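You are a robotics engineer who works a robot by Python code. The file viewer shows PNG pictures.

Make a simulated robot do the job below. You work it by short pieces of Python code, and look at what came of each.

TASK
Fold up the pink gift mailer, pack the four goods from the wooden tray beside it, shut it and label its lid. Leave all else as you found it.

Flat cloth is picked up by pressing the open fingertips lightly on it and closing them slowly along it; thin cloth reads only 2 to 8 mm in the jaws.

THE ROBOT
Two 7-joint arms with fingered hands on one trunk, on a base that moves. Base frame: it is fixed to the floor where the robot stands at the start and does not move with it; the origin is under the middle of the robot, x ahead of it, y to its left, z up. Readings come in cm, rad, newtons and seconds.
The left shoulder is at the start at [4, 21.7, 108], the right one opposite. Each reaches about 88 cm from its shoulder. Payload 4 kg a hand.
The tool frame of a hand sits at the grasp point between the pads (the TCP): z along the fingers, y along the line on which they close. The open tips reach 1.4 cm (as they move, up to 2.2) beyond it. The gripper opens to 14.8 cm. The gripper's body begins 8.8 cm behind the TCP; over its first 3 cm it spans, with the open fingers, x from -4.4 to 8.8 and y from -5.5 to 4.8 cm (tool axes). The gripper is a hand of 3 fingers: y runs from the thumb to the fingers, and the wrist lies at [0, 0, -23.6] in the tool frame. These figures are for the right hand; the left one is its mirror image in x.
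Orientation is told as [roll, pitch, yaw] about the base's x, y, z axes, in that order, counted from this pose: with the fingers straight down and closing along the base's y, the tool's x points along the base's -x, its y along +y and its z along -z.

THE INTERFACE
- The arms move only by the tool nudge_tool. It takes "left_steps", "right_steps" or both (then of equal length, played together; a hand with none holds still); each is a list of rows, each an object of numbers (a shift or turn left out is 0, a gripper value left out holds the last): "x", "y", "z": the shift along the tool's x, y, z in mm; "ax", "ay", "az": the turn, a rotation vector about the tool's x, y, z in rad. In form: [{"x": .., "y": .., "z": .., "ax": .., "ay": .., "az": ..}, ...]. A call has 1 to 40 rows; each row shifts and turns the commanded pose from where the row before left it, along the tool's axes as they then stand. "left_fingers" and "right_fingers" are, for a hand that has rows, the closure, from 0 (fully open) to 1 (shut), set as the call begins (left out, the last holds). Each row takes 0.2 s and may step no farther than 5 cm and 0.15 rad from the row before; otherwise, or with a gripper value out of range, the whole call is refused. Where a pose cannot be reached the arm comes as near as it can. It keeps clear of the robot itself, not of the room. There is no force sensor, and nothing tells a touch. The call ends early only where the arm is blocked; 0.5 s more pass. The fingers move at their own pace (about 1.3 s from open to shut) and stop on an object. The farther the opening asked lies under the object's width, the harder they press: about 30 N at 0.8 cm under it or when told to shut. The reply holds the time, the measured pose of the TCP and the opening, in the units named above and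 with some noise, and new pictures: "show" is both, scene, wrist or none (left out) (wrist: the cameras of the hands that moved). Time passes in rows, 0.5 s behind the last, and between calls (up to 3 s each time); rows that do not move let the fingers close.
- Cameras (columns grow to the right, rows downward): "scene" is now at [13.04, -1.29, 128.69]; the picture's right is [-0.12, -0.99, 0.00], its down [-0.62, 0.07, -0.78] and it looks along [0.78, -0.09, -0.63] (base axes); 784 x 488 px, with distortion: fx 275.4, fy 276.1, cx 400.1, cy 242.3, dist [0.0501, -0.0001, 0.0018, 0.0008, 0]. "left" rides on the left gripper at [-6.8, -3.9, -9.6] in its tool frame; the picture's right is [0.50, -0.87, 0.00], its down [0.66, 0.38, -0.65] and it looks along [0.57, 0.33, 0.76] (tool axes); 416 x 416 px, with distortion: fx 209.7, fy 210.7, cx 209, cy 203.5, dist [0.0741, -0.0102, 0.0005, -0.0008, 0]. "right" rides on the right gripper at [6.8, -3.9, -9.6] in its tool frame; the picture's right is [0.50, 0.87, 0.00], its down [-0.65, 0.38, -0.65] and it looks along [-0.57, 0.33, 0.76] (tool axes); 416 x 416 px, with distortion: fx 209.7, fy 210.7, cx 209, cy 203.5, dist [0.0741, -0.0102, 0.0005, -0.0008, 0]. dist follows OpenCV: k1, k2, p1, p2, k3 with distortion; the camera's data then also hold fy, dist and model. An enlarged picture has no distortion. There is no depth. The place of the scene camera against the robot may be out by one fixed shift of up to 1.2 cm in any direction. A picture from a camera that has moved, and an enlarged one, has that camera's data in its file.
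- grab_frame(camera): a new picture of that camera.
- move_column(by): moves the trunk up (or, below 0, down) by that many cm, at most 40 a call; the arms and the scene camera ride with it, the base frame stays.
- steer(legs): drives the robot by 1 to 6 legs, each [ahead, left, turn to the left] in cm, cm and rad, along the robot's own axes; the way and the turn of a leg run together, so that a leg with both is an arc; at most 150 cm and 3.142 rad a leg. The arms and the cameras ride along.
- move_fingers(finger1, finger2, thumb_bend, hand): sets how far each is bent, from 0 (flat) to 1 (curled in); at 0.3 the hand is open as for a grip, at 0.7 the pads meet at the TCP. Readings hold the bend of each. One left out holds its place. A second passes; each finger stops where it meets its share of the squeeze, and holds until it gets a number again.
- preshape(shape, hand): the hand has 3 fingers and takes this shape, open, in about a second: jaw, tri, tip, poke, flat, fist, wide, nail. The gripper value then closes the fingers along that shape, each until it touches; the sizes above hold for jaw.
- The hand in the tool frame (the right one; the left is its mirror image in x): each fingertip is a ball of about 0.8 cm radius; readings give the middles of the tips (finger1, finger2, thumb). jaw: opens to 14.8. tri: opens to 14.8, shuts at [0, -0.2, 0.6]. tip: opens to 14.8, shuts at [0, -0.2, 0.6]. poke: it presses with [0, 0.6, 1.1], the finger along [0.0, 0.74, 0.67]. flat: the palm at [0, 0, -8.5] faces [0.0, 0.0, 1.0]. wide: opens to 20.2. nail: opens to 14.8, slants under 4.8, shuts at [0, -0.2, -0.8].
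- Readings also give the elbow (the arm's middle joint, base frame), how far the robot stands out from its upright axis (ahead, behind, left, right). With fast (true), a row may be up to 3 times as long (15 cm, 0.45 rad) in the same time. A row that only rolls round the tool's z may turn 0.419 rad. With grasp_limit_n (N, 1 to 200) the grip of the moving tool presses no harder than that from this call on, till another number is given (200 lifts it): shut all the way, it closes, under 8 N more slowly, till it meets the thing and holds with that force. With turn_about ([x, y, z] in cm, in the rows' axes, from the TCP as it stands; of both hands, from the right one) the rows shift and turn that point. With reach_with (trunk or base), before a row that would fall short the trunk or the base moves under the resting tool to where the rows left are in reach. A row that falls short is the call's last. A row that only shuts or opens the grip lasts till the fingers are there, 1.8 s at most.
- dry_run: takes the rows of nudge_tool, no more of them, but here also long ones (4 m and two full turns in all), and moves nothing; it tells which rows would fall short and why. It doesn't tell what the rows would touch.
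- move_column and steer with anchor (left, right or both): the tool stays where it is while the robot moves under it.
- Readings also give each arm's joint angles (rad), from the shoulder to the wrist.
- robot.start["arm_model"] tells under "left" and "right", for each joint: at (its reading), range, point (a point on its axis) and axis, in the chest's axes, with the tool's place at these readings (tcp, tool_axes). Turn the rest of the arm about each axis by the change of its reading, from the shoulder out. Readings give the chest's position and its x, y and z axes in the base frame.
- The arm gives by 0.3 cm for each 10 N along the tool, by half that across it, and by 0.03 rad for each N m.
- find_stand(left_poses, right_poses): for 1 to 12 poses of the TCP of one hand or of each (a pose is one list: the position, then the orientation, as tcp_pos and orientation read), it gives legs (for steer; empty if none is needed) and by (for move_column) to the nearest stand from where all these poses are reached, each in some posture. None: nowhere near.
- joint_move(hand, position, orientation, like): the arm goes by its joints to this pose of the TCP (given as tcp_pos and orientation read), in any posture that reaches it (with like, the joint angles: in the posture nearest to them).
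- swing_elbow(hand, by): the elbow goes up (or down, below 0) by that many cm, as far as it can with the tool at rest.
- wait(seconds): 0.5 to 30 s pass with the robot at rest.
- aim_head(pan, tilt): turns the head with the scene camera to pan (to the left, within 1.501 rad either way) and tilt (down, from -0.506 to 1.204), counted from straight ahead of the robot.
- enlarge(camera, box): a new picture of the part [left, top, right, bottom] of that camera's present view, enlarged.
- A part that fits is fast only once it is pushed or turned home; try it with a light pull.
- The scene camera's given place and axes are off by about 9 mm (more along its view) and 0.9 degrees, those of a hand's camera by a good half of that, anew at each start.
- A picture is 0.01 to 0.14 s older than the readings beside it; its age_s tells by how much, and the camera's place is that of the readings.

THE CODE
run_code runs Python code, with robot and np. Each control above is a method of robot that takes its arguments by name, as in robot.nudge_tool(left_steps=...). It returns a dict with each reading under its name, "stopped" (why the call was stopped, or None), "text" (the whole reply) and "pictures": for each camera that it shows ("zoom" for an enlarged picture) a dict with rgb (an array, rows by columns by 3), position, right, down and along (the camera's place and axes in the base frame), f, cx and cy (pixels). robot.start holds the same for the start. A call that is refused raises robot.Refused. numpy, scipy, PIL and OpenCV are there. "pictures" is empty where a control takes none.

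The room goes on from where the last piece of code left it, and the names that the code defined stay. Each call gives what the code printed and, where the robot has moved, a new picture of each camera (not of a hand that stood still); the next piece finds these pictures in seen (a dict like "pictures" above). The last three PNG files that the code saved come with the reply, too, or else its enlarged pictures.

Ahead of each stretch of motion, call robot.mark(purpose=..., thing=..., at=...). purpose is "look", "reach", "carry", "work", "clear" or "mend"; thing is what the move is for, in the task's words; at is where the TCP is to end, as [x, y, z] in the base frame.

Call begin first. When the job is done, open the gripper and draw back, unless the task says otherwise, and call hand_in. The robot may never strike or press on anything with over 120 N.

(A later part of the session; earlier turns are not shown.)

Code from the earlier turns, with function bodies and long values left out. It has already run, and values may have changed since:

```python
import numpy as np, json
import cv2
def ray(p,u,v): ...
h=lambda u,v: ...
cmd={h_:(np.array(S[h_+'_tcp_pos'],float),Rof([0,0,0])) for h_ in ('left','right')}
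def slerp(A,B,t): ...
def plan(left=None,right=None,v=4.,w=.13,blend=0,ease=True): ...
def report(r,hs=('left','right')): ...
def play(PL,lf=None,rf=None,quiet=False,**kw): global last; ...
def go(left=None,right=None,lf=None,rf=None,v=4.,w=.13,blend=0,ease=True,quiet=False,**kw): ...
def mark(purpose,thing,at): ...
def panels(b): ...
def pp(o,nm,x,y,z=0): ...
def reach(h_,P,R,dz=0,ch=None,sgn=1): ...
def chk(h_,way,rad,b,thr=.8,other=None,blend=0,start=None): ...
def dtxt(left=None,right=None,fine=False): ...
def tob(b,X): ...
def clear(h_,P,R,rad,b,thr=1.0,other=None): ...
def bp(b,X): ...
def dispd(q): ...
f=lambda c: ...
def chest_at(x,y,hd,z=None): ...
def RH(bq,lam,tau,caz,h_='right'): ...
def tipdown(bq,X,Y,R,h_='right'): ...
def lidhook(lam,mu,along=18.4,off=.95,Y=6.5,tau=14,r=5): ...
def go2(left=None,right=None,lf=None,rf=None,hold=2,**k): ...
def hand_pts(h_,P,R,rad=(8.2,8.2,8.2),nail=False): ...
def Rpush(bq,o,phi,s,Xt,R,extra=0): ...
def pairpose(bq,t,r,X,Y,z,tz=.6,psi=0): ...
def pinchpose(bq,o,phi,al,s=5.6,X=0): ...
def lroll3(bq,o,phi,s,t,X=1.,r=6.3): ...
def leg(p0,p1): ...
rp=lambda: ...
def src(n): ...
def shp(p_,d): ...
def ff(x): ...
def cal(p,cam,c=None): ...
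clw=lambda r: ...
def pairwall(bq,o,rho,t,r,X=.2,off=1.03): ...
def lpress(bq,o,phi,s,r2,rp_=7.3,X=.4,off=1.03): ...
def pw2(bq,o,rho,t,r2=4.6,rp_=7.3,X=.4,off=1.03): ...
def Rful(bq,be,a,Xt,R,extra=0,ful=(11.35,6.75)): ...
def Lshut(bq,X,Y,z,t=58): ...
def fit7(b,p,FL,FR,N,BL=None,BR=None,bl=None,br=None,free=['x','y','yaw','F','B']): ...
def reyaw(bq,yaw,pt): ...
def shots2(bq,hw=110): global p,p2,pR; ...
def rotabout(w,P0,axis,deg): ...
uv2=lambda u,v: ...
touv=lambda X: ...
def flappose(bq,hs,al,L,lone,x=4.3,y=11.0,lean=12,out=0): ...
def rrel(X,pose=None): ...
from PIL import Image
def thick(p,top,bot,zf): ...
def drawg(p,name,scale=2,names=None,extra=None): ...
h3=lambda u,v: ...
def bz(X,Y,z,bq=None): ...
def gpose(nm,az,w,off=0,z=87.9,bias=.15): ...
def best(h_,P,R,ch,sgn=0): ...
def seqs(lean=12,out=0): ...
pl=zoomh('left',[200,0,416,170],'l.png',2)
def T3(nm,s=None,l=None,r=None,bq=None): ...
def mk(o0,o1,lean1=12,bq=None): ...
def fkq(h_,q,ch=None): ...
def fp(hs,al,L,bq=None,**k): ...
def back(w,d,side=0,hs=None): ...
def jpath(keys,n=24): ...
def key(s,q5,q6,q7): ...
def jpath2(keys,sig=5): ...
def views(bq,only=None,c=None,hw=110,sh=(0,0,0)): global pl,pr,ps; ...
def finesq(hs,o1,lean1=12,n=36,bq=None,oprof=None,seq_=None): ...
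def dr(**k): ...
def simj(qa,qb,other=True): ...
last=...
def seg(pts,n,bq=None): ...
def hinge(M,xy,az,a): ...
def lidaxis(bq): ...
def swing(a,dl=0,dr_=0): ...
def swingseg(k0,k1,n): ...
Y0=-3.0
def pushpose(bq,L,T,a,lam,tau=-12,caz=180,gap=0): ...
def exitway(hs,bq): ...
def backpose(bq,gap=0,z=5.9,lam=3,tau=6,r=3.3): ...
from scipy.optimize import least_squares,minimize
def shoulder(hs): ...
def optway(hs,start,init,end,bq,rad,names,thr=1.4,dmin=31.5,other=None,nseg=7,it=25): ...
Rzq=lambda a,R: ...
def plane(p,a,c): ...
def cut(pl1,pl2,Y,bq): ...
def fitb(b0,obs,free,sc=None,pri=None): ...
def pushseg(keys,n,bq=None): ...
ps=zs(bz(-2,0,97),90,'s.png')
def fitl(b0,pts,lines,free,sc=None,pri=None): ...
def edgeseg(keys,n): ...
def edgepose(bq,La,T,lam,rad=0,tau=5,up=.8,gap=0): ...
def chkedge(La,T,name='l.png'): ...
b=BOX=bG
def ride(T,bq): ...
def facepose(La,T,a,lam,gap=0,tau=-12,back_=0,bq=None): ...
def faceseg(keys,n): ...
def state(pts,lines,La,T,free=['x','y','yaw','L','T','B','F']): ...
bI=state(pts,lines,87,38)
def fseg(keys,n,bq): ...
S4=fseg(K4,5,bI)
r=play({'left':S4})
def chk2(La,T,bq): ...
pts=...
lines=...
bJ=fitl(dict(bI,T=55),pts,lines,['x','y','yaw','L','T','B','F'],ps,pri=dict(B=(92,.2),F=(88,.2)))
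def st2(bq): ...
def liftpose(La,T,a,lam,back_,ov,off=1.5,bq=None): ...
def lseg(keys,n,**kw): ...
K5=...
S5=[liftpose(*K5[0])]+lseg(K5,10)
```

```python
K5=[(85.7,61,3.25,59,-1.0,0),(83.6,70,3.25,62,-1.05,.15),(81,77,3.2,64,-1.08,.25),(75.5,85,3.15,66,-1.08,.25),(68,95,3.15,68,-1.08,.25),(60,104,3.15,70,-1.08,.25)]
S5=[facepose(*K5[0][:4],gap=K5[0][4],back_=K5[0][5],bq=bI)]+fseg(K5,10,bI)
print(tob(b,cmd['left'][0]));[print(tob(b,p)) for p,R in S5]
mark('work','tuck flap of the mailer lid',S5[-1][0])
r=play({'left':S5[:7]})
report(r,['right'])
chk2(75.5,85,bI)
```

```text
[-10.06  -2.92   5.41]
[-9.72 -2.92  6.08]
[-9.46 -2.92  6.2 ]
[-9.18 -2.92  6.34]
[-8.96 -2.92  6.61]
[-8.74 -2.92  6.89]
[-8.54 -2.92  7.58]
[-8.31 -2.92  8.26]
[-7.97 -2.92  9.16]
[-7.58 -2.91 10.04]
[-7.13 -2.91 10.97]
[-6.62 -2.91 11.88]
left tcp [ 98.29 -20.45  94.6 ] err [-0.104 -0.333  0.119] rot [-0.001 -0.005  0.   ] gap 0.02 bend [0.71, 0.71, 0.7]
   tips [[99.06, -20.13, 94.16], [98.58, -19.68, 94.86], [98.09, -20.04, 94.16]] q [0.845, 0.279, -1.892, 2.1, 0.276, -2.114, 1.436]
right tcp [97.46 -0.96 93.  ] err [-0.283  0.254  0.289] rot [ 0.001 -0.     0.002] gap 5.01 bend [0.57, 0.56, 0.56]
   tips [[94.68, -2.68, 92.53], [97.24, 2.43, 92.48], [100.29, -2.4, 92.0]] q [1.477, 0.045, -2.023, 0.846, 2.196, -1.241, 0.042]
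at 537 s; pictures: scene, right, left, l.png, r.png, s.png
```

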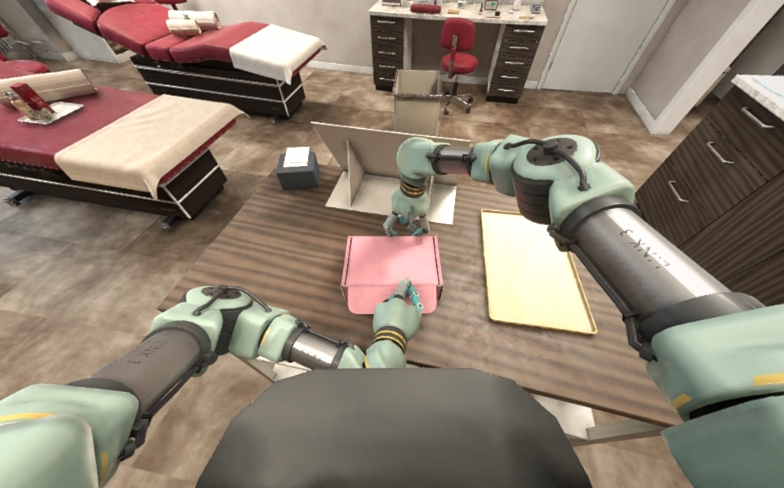

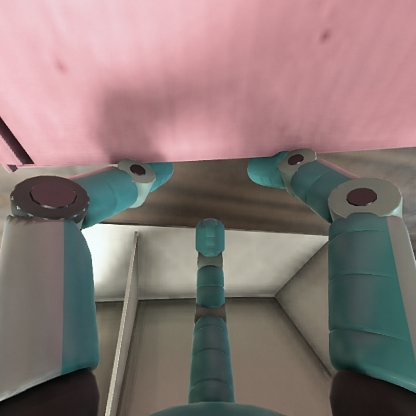

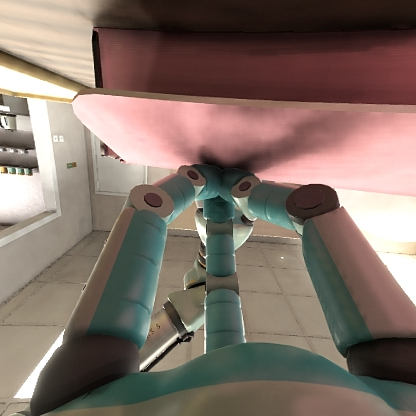

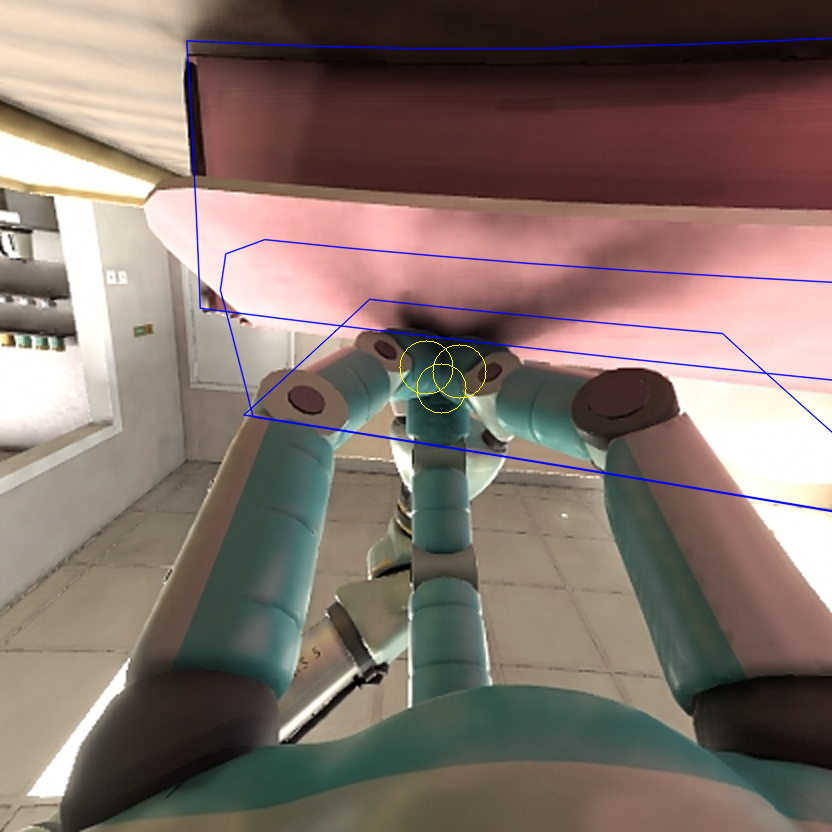

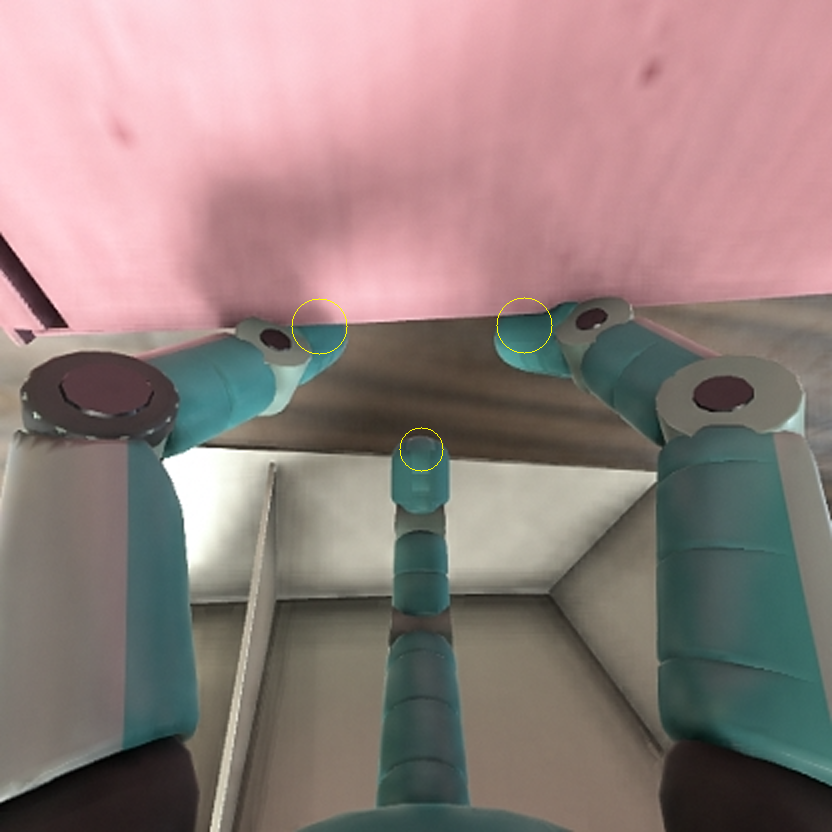

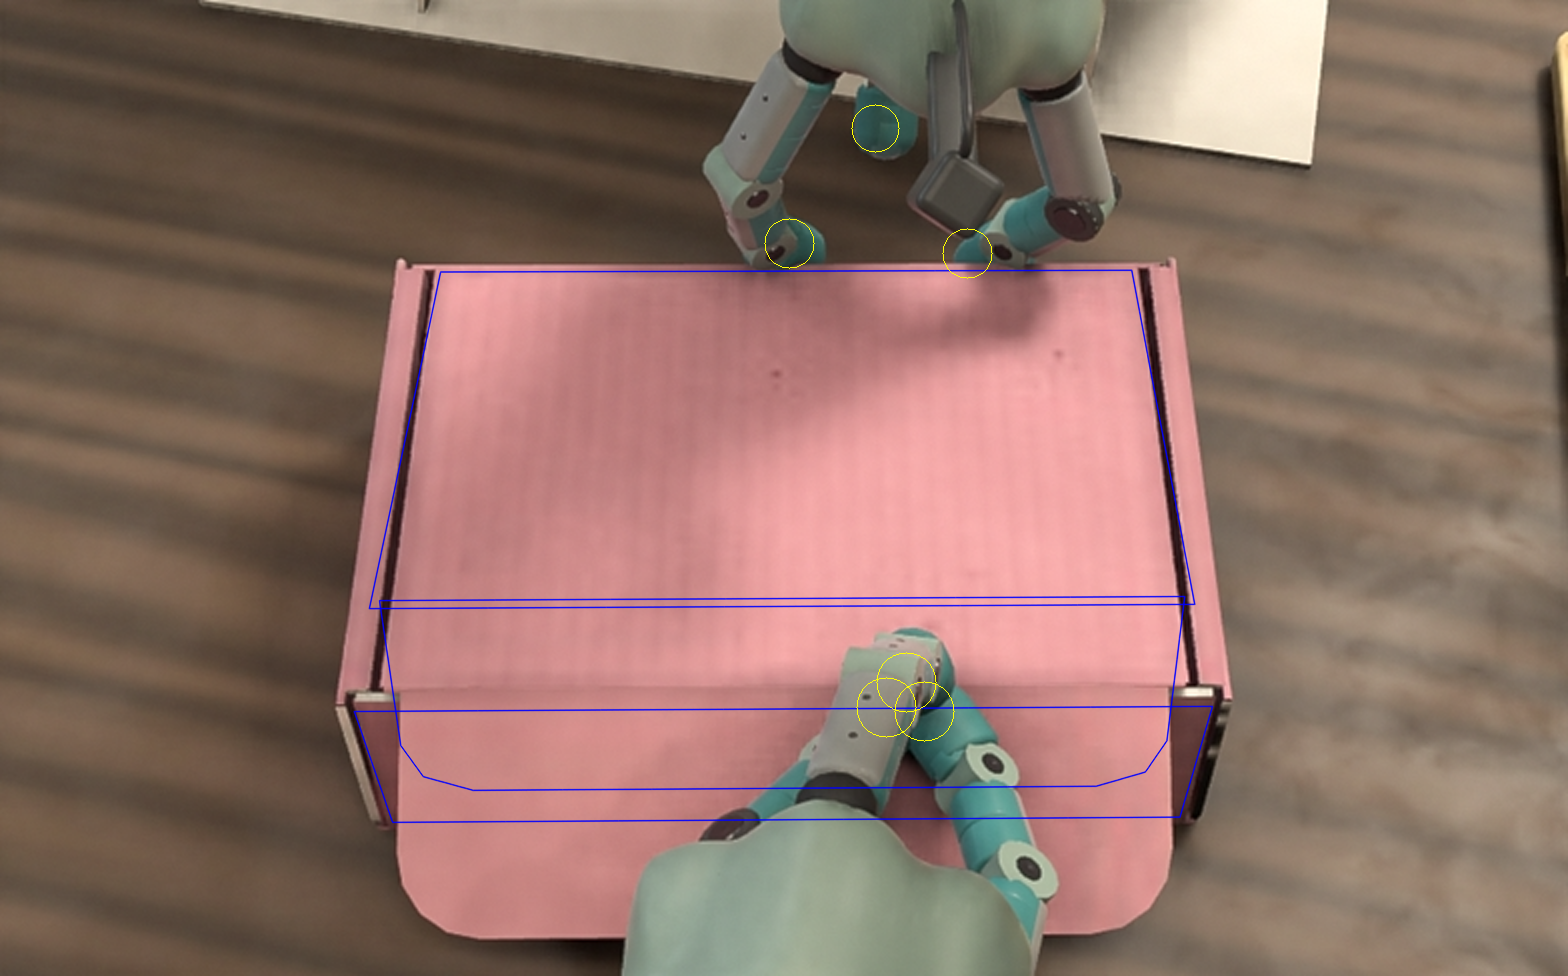

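```python
pts=[(ps,'lid',0,10.55,h(435,266),-.15),(ps,'lid',0,-10.55,h(1139,264),-.15),(ps,'lid',14.88,10.55,h(381,690),-.15),(ps,'lid',14.88,-10.55,h(1186,686),-.15),
(ps,'F',7.1,11.4,h(1213,691),0),(ps,'F',7.1,-11.4,h(357,697),0),(pl,'F',0,11.4,h(196,57),-.15),(pl,'F',7.1,11.4,h(207,306),-.15)]
lines=[(ps,'tuck',6.45,-.15,h(520,939)),(ps,'tuck',6.45,-.15,h(1060,934)),(pl,'tuck',6.45,-.15,h(210,189)),(pl,'tuck',6.45,-.15,h(800,224)),(pl,'tuck',0,-.15,h(800,391)),(pl,'F',0,-.15,h(750,60))]
bK=fitl(dict(bI,T=35),pts,lines,['x','y','yaw','L','T','B','F'],ps,pri=dict(B=(92,.2),F=(88,.2)))
st2(bK)
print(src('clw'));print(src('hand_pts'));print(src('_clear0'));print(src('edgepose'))
print(panels(b)['dL'][1])
```

```text
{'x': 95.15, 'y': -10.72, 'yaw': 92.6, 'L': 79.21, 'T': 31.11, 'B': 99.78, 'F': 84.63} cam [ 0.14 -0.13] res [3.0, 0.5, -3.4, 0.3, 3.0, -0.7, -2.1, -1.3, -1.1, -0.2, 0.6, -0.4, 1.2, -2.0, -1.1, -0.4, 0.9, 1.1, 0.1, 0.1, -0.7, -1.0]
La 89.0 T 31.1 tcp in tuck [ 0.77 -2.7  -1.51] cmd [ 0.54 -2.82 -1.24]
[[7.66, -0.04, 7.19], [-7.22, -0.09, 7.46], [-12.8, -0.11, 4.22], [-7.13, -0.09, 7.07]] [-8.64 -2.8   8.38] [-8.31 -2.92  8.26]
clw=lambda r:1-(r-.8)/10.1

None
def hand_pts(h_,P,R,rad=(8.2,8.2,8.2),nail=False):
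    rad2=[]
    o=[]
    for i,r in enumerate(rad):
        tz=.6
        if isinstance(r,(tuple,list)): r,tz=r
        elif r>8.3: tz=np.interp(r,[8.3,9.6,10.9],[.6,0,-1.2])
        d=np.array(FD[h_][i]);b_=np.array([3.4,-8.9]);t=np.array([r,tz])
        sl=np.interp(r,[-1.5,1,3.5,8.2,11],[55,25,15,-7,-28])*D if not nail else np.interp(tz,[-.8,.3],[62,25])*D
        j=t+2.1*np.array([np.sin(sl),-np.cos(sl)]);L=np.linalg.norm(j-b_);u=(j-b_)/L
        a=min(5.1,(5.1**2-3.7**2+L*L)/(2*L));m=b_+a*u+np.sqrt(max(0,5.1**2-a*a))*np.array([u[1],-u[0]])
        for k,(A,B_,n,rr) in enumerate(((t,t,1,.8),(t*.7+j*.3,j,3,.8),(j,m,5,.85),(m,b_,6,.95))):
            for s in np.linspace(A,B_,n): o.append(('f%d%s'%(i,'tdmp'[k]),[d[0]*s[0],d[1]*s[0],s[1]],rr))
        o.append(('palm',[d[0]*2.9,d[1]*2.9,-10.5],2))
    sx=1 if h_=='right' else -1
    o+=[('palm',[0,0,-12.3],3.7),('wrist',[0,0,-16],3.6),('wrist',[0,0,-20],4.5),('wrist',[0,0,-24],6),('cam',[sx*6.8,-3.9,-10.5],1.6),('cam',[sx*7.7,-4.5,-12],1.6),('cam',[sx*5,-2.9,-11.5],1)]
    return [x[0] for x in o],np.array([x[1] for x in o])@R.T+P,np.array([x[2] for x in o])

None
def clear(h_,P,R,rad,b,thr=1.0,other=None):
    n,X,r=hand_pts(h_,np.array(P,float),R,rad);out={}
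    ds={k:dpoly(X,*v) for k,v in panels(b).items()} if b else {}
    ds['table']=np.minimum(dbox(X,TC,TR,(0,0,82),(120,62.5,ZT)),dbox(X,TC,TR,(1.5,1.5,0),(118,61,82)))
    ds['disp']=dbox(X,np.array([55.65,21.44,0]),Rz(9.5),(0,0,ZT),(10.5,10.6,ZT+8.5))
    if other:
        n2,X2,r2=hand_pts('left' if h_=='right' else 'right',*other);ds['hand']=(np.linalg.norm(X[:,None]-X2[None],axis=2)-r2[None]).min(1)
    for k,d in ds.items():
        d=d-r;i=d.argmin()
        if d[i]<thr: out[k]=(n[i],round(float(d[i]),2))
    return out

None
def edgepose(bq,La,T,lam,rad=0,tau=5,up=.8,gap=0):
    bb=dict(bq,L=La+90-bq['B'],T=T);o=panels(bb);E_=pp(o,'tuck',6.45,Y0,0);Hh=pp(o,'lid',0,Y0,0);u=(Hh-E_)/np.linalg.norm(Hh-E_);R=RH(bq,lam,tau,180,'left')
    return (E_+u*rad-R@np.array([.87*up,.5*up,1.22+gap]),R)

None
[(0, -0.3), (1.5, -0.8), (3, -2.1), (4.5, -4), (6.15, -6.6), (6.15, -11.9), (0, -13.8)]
at 537 s; pictures: none, as the robot has not moved
```

```python
bL=dict(bI,x=95.05,y=-11.6,yaw=92.6,B=92,F=86.5)
def cradle(La,T,lam,tau=-8,gap=0,ov=0,bq=None,up=.24,Y=None):
    bq=bq or bL;o=panels(dict(bq,L=La+90-bq['B'],T=T));E_=pp(o,'tuck',6.45,Y0,0);Hh=pp(o,'lid',0,Y0,0);u=(Hh-E_)/np.linalg.norm(Hh-E_);R=RH(bq,lam,tau,180,'left')
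    return (E_+u*ov-R@np.array([.87*up,.5*up,1.2+gap]),R)
for La,T,lam in [(52,31,62),(55,60,65),(57,90,68),(58,110,70),(58,125,72)]:
    for tau in (-12,-6,0):
        P,R=cradle(La,T,lam,tau);print(La,T,tau,tob(b,P),reach('left',P,R,sgn=-1), clear('left',P,R,(1,1,1),dict(bL,L=La-2,T=T),.3) if tau==-6 else '')
print(tob(b,pp(panels(dict(bL,L=50,T=31)),'lid',0,0,0)))
```

```text
52 31 -12 [-11.5   -2.72  17.58] d=30 sw [-30, 140] best -20 mg 0.12 q [-0.18, -0.23, -0.7, 2.4, -0.11, -1.51, -0.39] 
52 31 -6 [-11.52  -2.85  17.59] d=32 sw [-30, 130] best -10 mg 0.17 q [-0.06, -0.16, -0.86, 2.34, -0.22, -1.71, -0.09] {'tuck': ('f2t', -0.05)}
52 31 0 [-11.52  -2.97  17.59] d=33 sw [-30, 130] best 0 mg 0.23 q [0.07, -0.12, -1.0, 2.28, -0.21, -1.97, 0.2] 
55 60 -12 [-11.42  -2.72  13.38] d=33 sw [-40, 130] best -20 mg 0.23 q [-0.24, -0.14, -0.68, 2.28, -0.25, -1.22, -0.37] 
55 60 -6 [-11.44  -2.85  13.39] d=34 sw [-40, 130] best -10 mg 0.28 q [-0.12, -0.07, -0.86, 2.23, -0.37, -1.45, -0.04] {'tuck': ('f2t', -0.05)}
55 60 0 [-11.45  -2.97  13.39] d=36 sw [-40, 130] best 0 mg 0.34 q [0.02, -0.03, -1.02, 2.17, -0.37, -1.74, 0.25] 
57 90 -12 [-9.39 -2.72 10.21] d=37 sw [-40, 120] best -10 mg 0.37 q [-0.16, -0.02, -0.73, 2.14, -0.36, -1.1, -0.17] 
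57 90 -6 [-9.41 -2.84 10.21] d=38 sw [-40, 120] best 0 mg 0.42 q [-0.03, 0.04, -0.92, 2.1, -0.44, -1.37, 0.17] {'tuck': ('f1t', -0.22)}
57 90 0 [-9.42 -2.97 10.22] d=40 sw [-40, 120] best 20 mg 0.47 q [0.23, 0.11, -1.23, 2.04, -0.26, -1.86, 0.63] 
58 110 -12 [-7.37 -2.71  9.05] d=39 sw [-40, 120] best 0 mg 0.46 q [-0.06, 0.06, -0.8, 2.05, -0.41, -1.09, 0.01] 
58 110 -6 [-7.39 -2.83  9.05] d=40 sw [-40, 120] best 10 mg 0.50 q [0.07, 0.11, -1.0, 2.01, -0.44, -1.39, 0.33] {'tuck': ('f1t', -0.46)}
58 110 0 [-7.39 -2.96  9.06] d=42 sw [-40, 120] best 40 mg 0.56 q [0.47, 0.17, -1.46, 1.96, -0.05, -2.05, 0.99] 
58 125 -12 [-5.7  -2.7   8.87] d=40 sw [-40, 120] best 10 mg 0.51 q [0.04, 0.13, -0.89, 2.0, -0.44, -1.13, 0.18] 
58 125 -6 [-5.71 -2.83  8.88] d=41 sw [-40, 120] best 20 mg 0.55 q [0.19, 0.16, -1.1, 1.96, -0.42, -1.45, 0.49] {'F': ('f2m', 0.11), 'tuck': ('f1t', -0.66)}
58 125 0 [-5.72 -2.95  8.88] d=43 sw [-30, 120] best 50 mg 0.58 q [0.59, 0.18, -1.58, 1.9, 0.04, -2.1, 1.15] 
[7.77 0.09 7.3 ]
at 537 s; pictures: none, as the robot has not moved
```

```python
for tau,lam in [(-6,60),(-3,58),(0,58)]:
    Pst,Rst=cradle(52,31,lam,tau,gap=1.1)
    Rm=slerp(cmd['left'][1],Rst,.75)
    W=[(bp(b,(-10.9,-2.9,17.6)),Rm),(Pst,Rst)]
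    PL=plan(left=W,v=3,blend=1.)['left']
    F1=[cradle(La,T,l,tau,ov=ov) for La,T,l,ov in [(52,31,lam,0),(53,45,lam+1,.9),(55,60,lam+3,.9),(56,75,lam+5,.9),(57,90,lam+7,.8),(57,110,lam+10,.8),(57,125,lam+12,.8)]]
    print(tau,lam,len(PL),tob(b,Pst),dtxt(left=PL+F1))
print([ (j['range']) for j in robot.start['arm_model']['left']['joints']] if 'joints' in robot.start['arm_model']['left'] else robot.start['arm_model']['left'].keys())
```

```text
-6 60 6 [-12.45  -2.74  18.18] every row is in reach
-3 58 6 [-12.43  -2.86  18.26] every row is in reach
0 58 6 [-12.43  -2.98  18.26] every row is in reach
dict_keys(['at', 'range', 'point', 'axis', 'slides', 'tcp', 'tool_axes'])
at 537 s; pictures: scene
```

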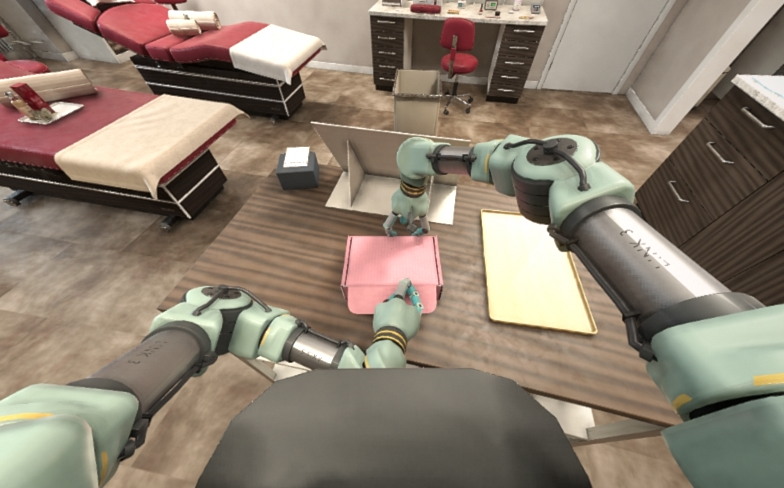

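```python
Pst,Rst=cradle(52,31,58,-3,gap=1.3)
W=[(bp(b,(-10.9,-2.9,17.6)),slerp(cmd['left'][1],Rst,.75)),(Pst,Rst)]
mark('mend','tuck flap of the mailer lid',Pst)
r=go(left=W,v=2.6,blend=1.,lf=clw(1.0))
report(r,['right']);print(last['left_fingertips'])
chk2(52,31,bL)
```

```text
left tcp [ 98.46 -24.43 104.56] err [-0.044 -0.026 -0.023] rot [ 0.002 -0.     0.003] gap 0.36 bend [0.69, 0.69, 0.69]
   tips [[99.35, -24.18, 103.88], [98.35, -23.41, 105.15], [97.64, -24.23, 103.84]] q [0.463, 0.04, -1.292, 2.374, 0.656, -2.794, 1.129]
right tcp [97.72 -1.23 92.75] err [-0.023 -0.016  0.039] rot [-0.001 -0.     0.003] gap 4.98 bend [0.56, 0.56, 0.57]
   tips [[94.92, -2.99, 92.47], [97.49, 2.15, 92.23], [100.55, -2.67, 91.76]] q [1.477, 0.049, -2.026, 0.857, 2.192, -1.236, 0.047]
[[-0.84, 0.52, 0.58], [0.95, 0.44, 0.55], [0.0, -0.97, 0.54]]
at 540 s; pictures: scene, left, l.png, r.png, s.png
```

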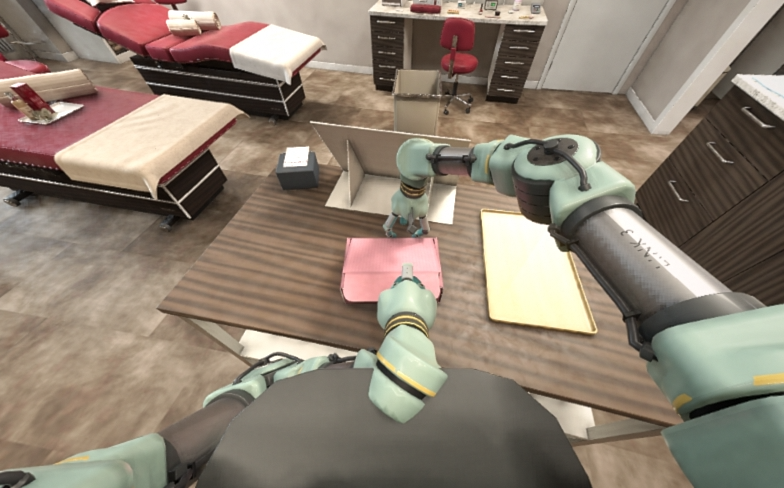

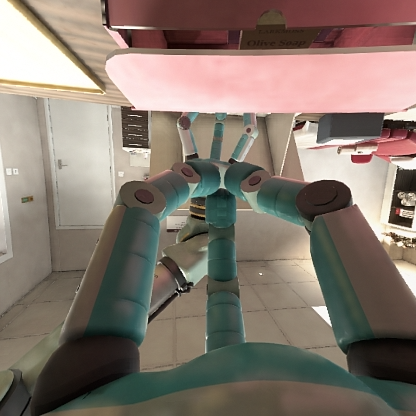

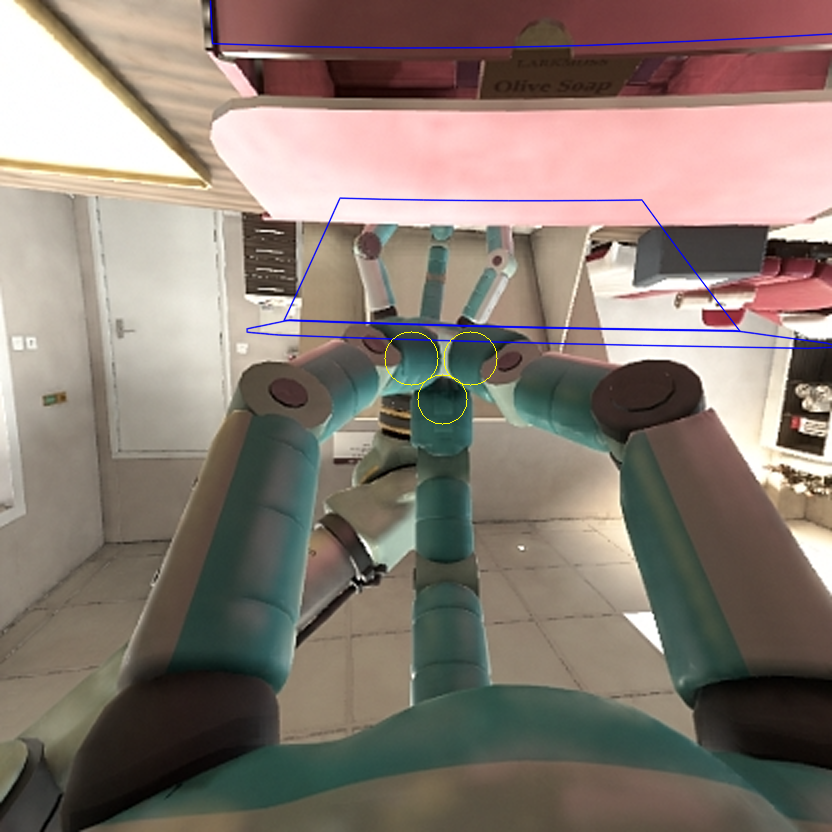

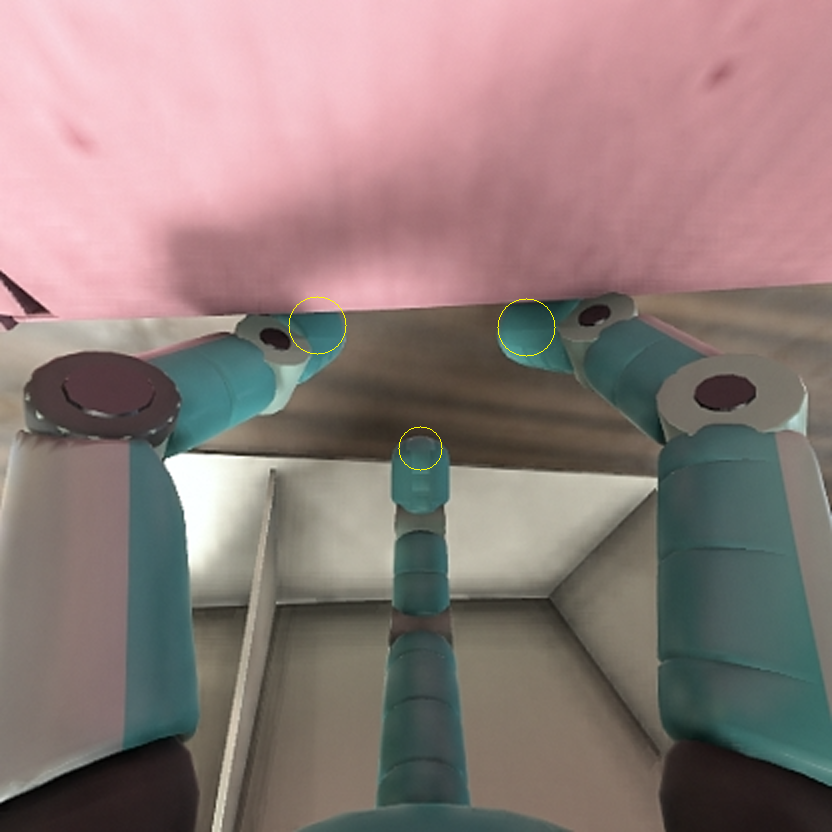

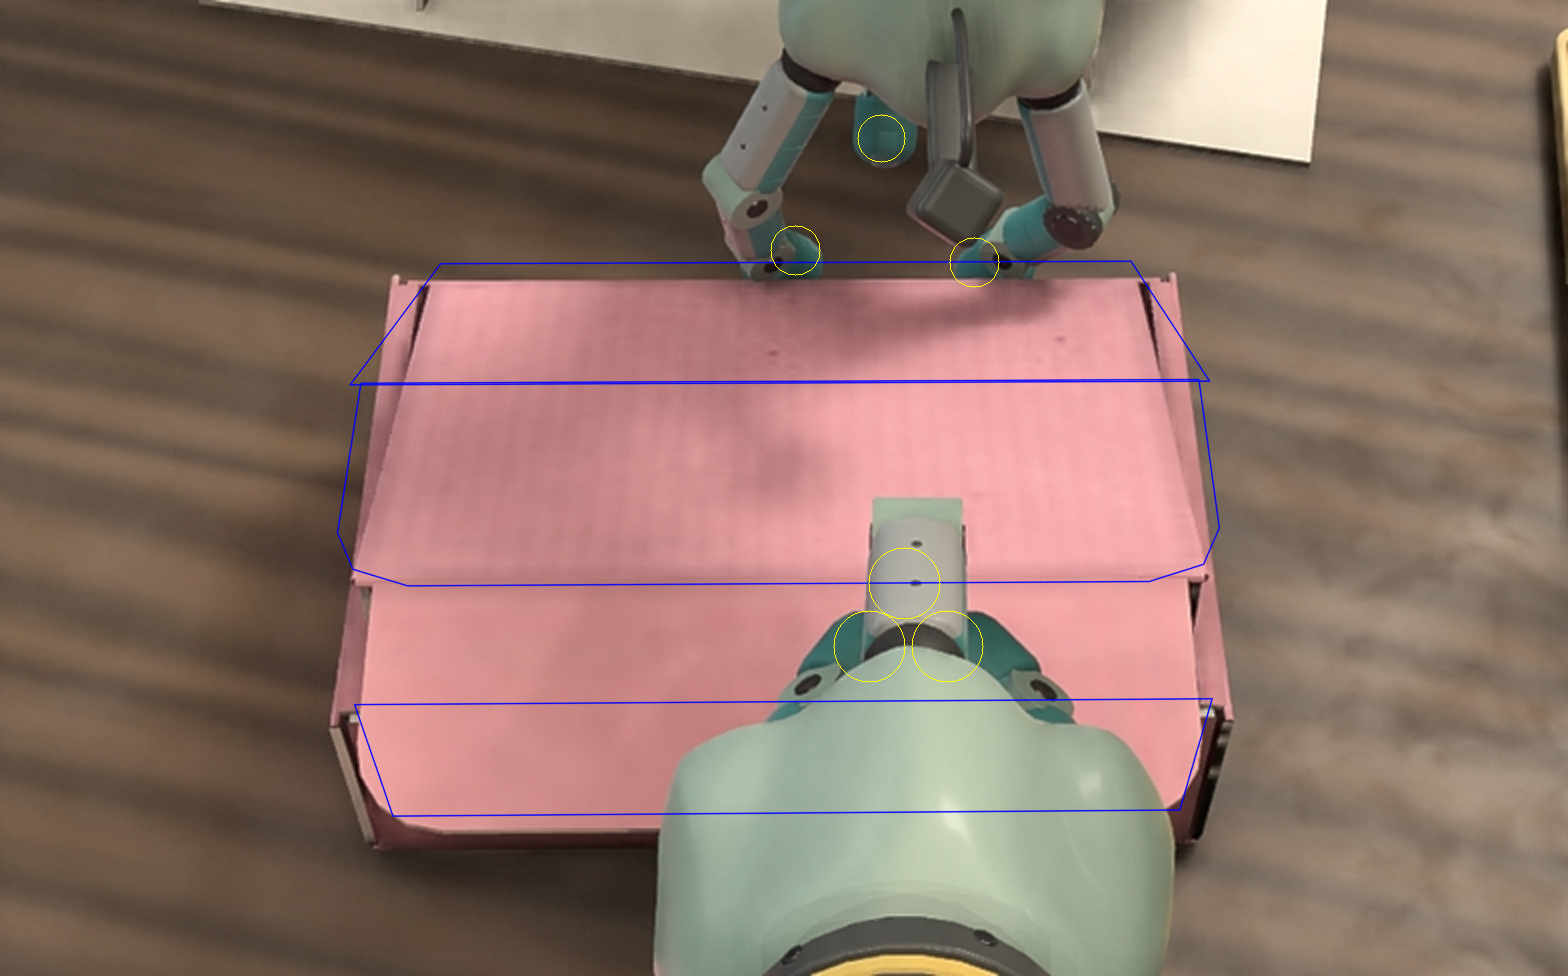

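```python
pts=[(ps,'lid',0,10.55,h(429,282),-.15),(ps,'lid',0,-10.55,h(1139,280),-.15),(ps,'lid',14.88,10.55,h(353,579),-.15),(ps,'lid',14.88,-10.55,h(1208,576),-.15),
(ps,'F',7.1,11.4,h(1215,711),0),(ps,'F',7.1,-11.4,h(346,717),0),(pl,'F',7.1,11.4,h(217,53),0),(pl,'lid',14.88,-10.55,h(262,218),-.15),(ps,'F',0,-11.4,h(380,849),-.15),(ps,'F',0,11.4,h(1190,843),-.15)]
lines=[(ps,'tuck',6.45,-.15,h(520,829)),(ps,'tuck',6.45,-.15,h(640,828)),(pl,'tuck',6.45,-.15,h(300,107)),(pl,'tuck',6.45,-.15,h(780,104)),(pl,'tuck',0,-.15,h(700,225)),(pl,'F',7.1,-.15,h(700,49))]
bM=fitl(dict(bL,L=72,T=31),pts,lines,['x','y','yaw','L','T','B','F'],ps,pri=dict(B=(92,.4),F=(87,.3)))
st2(bM)
```

```text
{'x': 94.84, 'y': -12.05, 'yaw': 92.63, 'L': 65.27, 'T': 27.66, 'B': 94.44, 'F': 91.6} cam [-0.2  -0.32] res [3.5, 1.0, -3.6, 0.6, 2.4, 0.3, -3.4, -0.8, -2.3, -1.1, 3.6, -1.0, 1.1, -4.4, -1.0, 0.7, 4.3, 0.7, -4.6, 0.4, 0.0, 0.0, -0.5, 0.4, 0.4, -2.8]
La 69.7 T 27.7 tcp in tuck [ 4.88 -3.05 -6.58] cmd [ 4.85 -3.1  -6.6 ]
[[7.01, 0.33, 7.28], [-6.95, 0.27, 12.44], [-13.34, 0.25, 11.61], [-7.58, 0.27, 7.1]] [-12.62  -2.8   18.34] [-12.6   -2.85  18.36]
at 540 s; pictures: none, as the robot has not moved
```

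```python
pl_hi=pl;ps_hi=ps
Pst,Rst=cradle(70,28.5,70,-3,gap=1.4,bq=bM)
W=[(bp(b,(-15.2,-2.9,15.0)),slerp(cmd['left'][1],Rst,.55)),(Pst,Rst)]
print(tob(b,Pst),chk('left',W,(1,1,1),bM,1.0,blend=1.))
PL=plan(left=W,v=2.6,blend=1.)['left']
F1=[cradle(La,T,l,-3,ov=ov,bq=bL) for La,T,l,ov in [(67,45,70,.9),(64,60,70,.9),(61,75,70,.9),(59,90,70,.8),(58,110,71,.8),(57,125,72,.8)]]
t=dtxt(left=PL+F1);print(t)
if 'every row' in t:
    mark('reach','tuck flap of the mailer lid',Pst)
    r=play({'left':PL})
    chk2(69.7,27.7,bM)
```

```text
[-15.86  -2.63  12.08] {}
every row is in reach
left tcp [ 98.36 -27.68  98.29] err [-0.062 -0.004 -0.007] rot [ 0.004 -0.001  0.   ] gap 0.36 bend [0.69, 0.69, 0.69]
   tips [[99.24, -27.29, 97.67], [98.25, -26.81, 99.08], [97.53, -27.33, 97.64]] q [0.457, 0.18, -1.676, 2.208, 0.101, -2.464, 1.216]
at 541 s; pictures: scene, left, l.png, r.png, s.png
```

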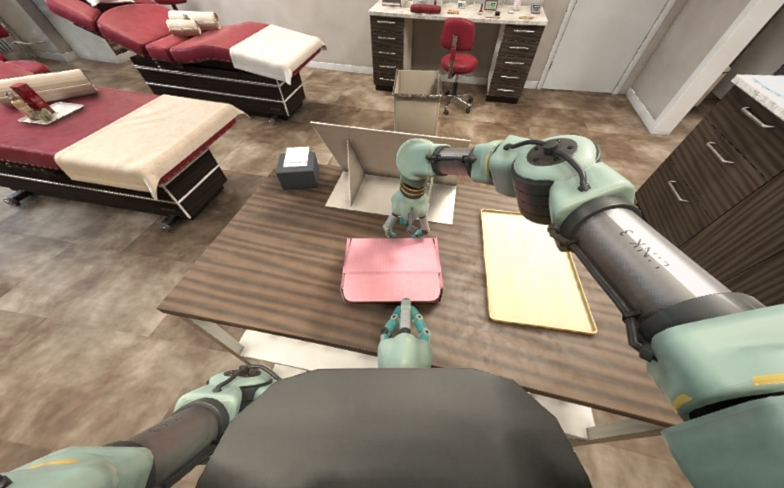

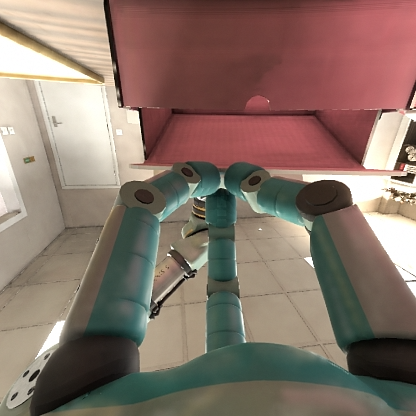

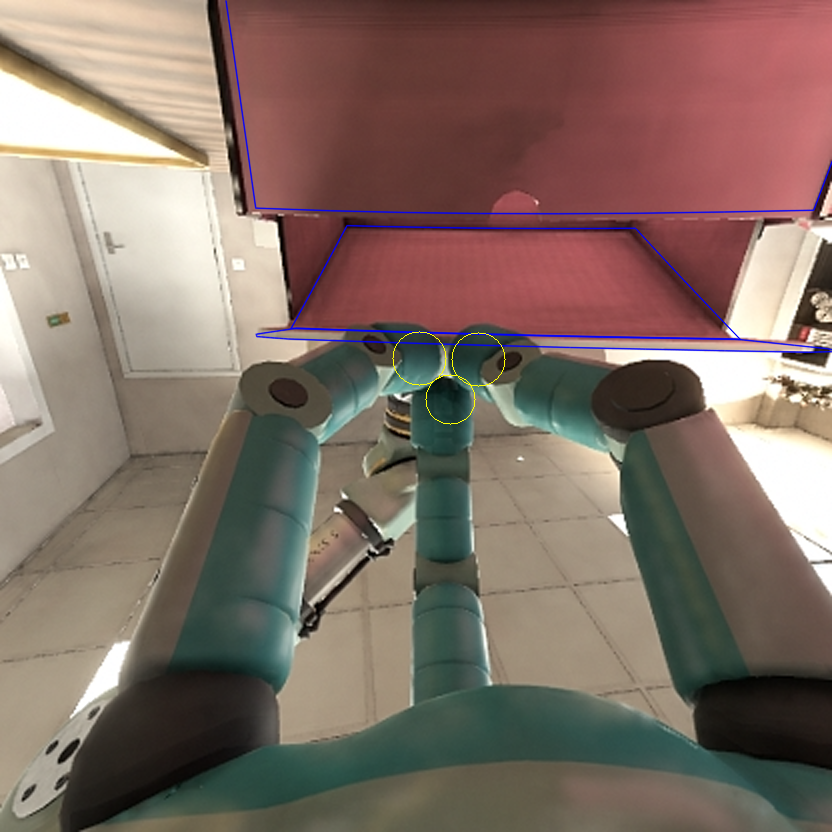

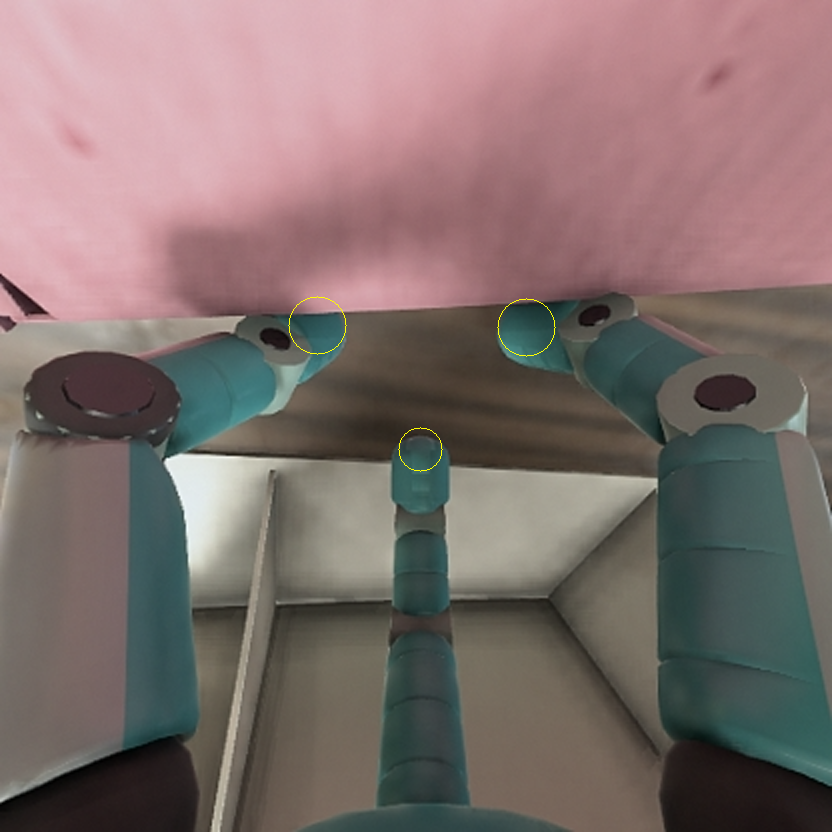

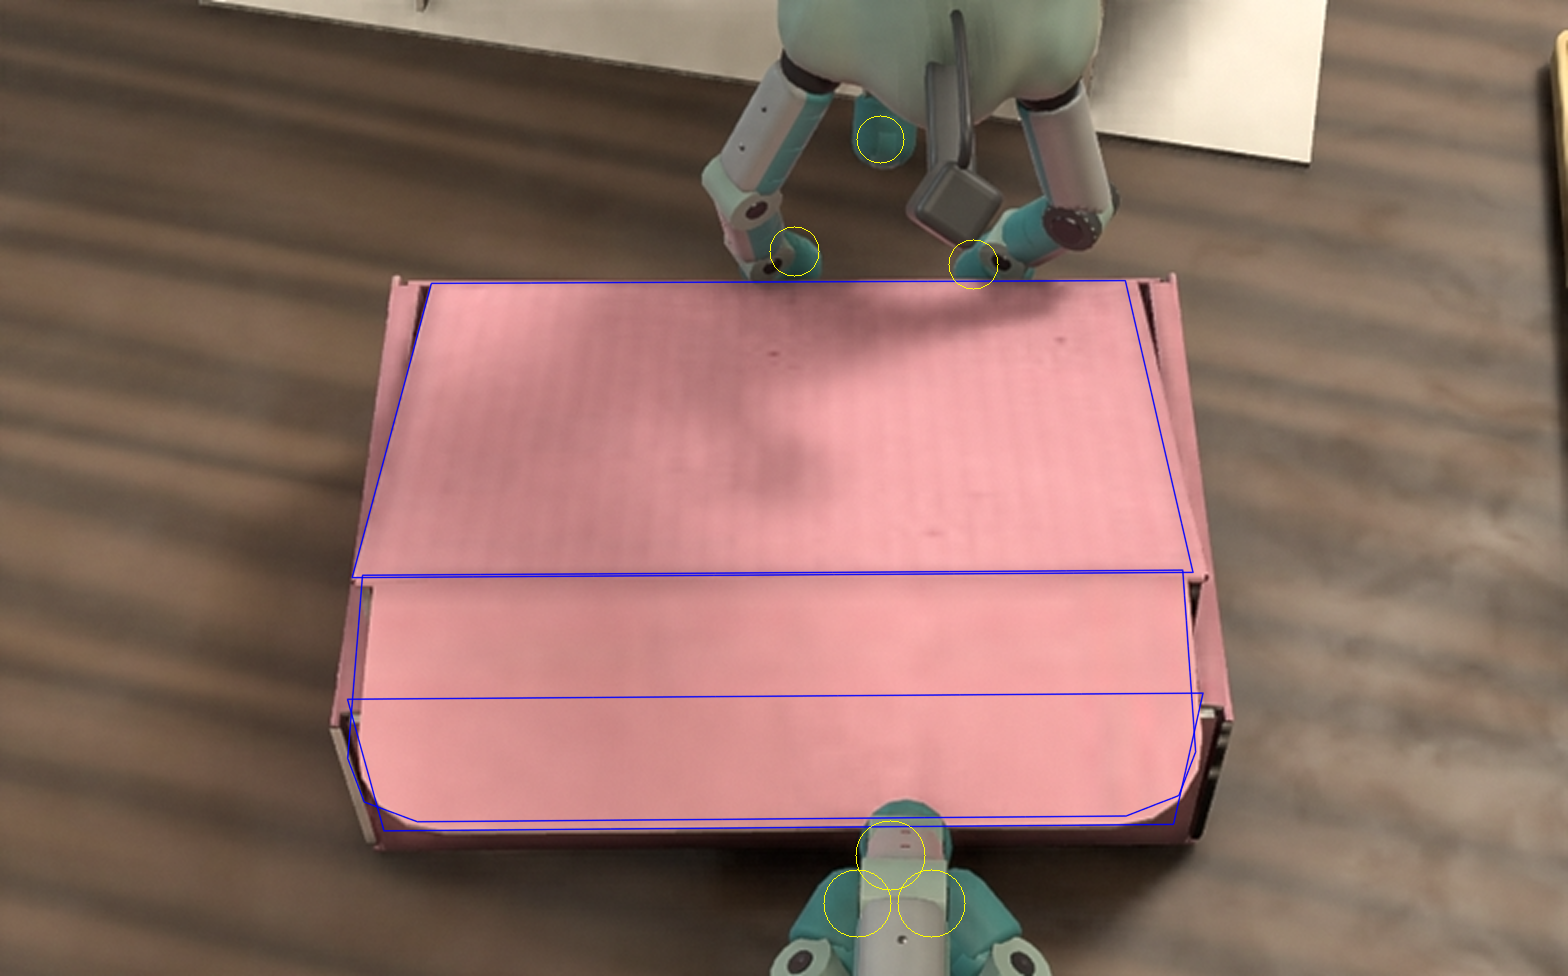

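```python
im=cv2.resize(pl['rgb'][140:215,110:416],None,fx=5,fy=5,interpolation=cv2.INTER_CUBIC)
im2=cv2.resize(pl_hi['rgb'][15:90,95:401],None,fx=5,fy=5,interpolation=cv2.INTER_CUBIC)
Image.fromarray(np.r_[im,im2]).save('z.png')
```

```text
at 541 s; pictures: z.png
```

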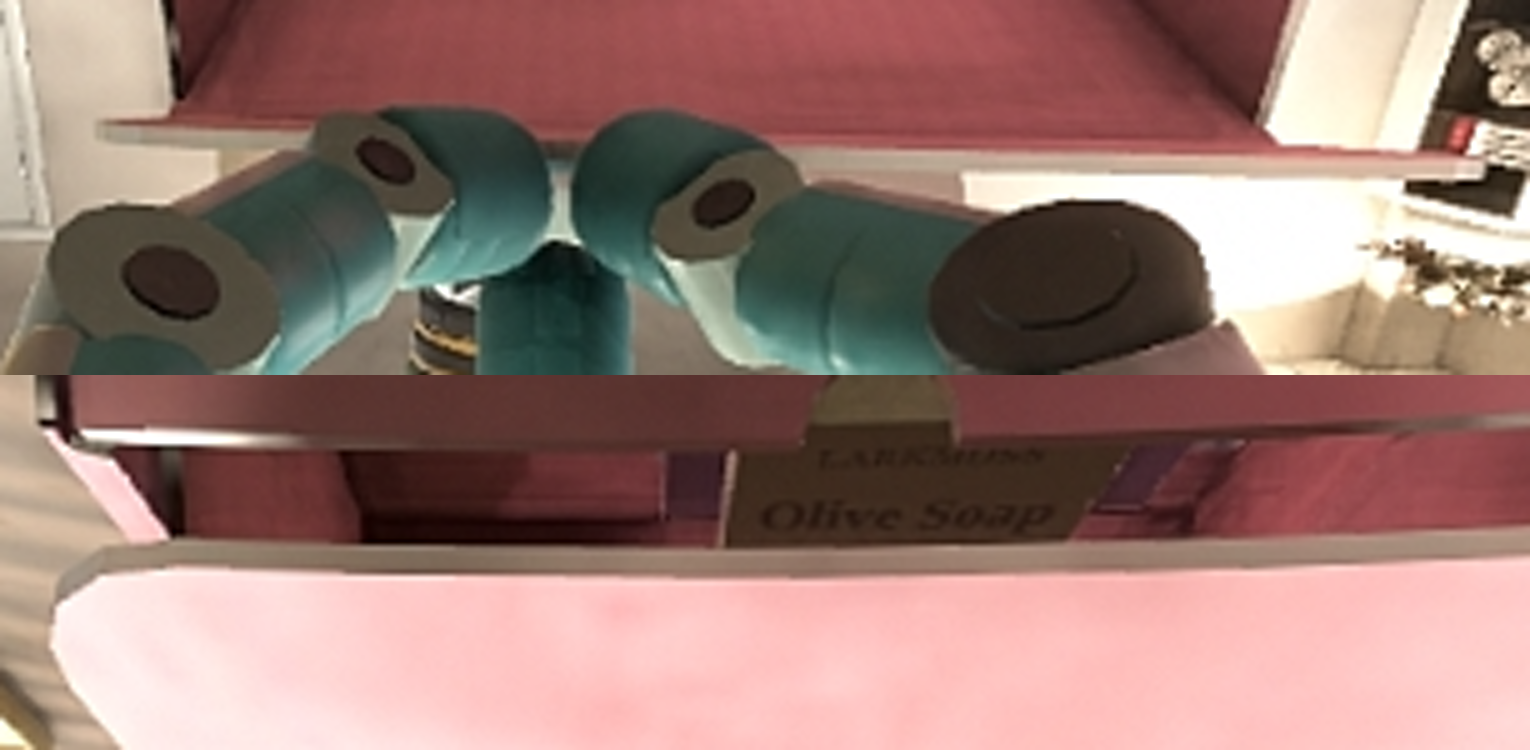

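```python
c5=lambda u,v,ox,oy:((u+.5)/5-.5+ox,(v+.5)/5-.5+oy)
def linetri(obs):
    def f(x):
        A=bp(b,(x[0]-x[2]*5,-8,x[1]));B_=bp(b,(x[0]+x[2]*5,2,x[1]));res=[]
        for p_,uv in obs:
            o_,d=ray(p_,*uv);n=np.cross(B_-A,d);n/=np.linalg.norm(n);res.append((A-o_)@n)
        return res
    s=least_squares(f,[-13,11,0]);return s.x.round(3),s.fun.round(2)
print(linetri([(pl,c5(u,v,110,140)) for u,v in [(250,140),(560,152),(900,162),(1250,166)]]+[(pl_hi,c5(u,v,95,15)) for u,v in [(250,182),(700,188),(1300,173)]]))
print(tob(b,pp(panels(bM),'tuck',6.45,-3,0)))
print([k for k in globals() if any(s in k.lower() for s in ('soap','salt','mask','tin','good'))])
for uv in [(735,455-375),(720,540-375),(1130,445-375),(1072,538-375),(880,5),(665,455-375),(665,515-375),(1190,440-375),(1150,505-375)]:
    o_,d=ray(pl_hi,*c5(*uv,95,15));print(uv,[tob(b,o_+d*(b['z']+z-o_[2])/d[2]).tolist() for z in (3,5,6,6.5)])
```

```text
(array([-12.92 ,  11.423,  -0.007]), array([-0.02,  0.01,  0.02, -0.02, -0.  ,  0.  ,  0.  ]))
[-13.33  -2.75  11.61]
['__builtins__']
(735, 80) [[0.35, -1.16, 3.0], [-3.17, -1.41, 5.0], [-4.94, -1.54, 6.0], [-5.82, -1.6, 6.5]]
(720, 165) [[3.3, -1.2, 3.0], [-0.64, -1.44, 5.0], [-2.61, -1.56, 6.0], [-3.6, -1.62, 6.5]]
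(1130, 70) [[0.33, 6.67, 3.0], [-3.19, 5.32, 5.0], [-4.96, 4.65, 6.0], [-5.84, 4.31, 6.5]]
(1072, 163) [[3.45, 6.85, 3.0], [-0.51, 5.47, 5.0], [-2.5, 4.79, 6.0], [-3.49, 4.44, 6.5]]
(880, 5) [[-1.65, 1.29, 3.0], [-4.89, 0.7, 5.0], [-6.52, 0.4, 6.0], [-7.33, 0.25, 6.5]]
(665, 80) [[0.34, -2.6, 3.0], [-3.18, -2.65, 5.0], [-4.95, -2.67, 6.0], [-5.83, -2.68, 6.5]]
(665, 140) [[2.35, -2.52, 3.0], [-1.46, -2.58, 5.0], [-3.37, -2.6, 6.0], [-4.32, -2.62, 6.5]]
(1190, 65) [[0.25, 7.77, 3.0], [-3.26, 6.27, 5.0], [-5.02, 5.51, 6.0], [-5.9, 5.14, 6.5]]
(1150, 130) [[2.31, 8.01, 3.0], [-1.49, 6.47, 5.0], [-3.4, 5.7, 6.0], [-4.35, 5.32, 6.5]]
at 541 s; pictures: none, as the robot has not moved
```

```python
bL=dict(bL,x=94.95,y=-11.7)
P0,R0_=cradle(70,28.5,70,-3,gap=-.25,bq=bM)
F1=[cradle(La,T,l,-3,ov=ov,bq=bL) for La,T,l,ov in [(68.3,38,70,.7),(66.5,48,70,.7),(64.5,58,70,.7),(62.7,68,70,.7)]]
W=[(P0,R0_)]+F1
for p,R in W: print(tob(b,p))
mark('work','tuck flap of the mailer lid',W[-1][0])
r=go(left=W,v=.8)
report(r,['right']);print(last['left_fingertips'])
chk2(62.7,68,bL)
```

```text
[-14.31  -2.71  11.51]
[-12.85  -2.81  11.04]
[-12.35  -2.81  10.62]
[-11.71  -2.81  10.31]
[-10.95  -2.81  10.  ]
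left tcp [ 98.54 -22.94  96.23] err [ 0.147 -0.182  0.011] rot [ 0.005 -0.002 -0.002] gap 0.39 bend [0.69, 0.68, 0.69]
   tips [[99.43, -22.56, 95.61], [98.44, -21.96, 97.12], [97.62, -22.55, 95.46]] q [0.571, 0.202, -1.672, 2.087, 0.14, -2.309, 1.25]
right tcp [97.66 -1.11 93.02] err [-0.083  0.104  0.309] rot [ 0.001 -0.     0.003] gap 5.02 bend [0.57, 0.56, 0.56]
   tips [[94.83, -2.76, 92.65], [97.43, 2.28, 92.5], [100.49, -2.55, 92.02]] q [1.475, 0.047, -2.023, 0.848, 2.196, -1.241, 0.04]
[[-0.84, 0.52, 0.58], [1.05, 0.51, 0.62], [-0.03, -1.1, 0.61]]
at 544 s; pictures: scene, left, l.png, r.png, s.png
```

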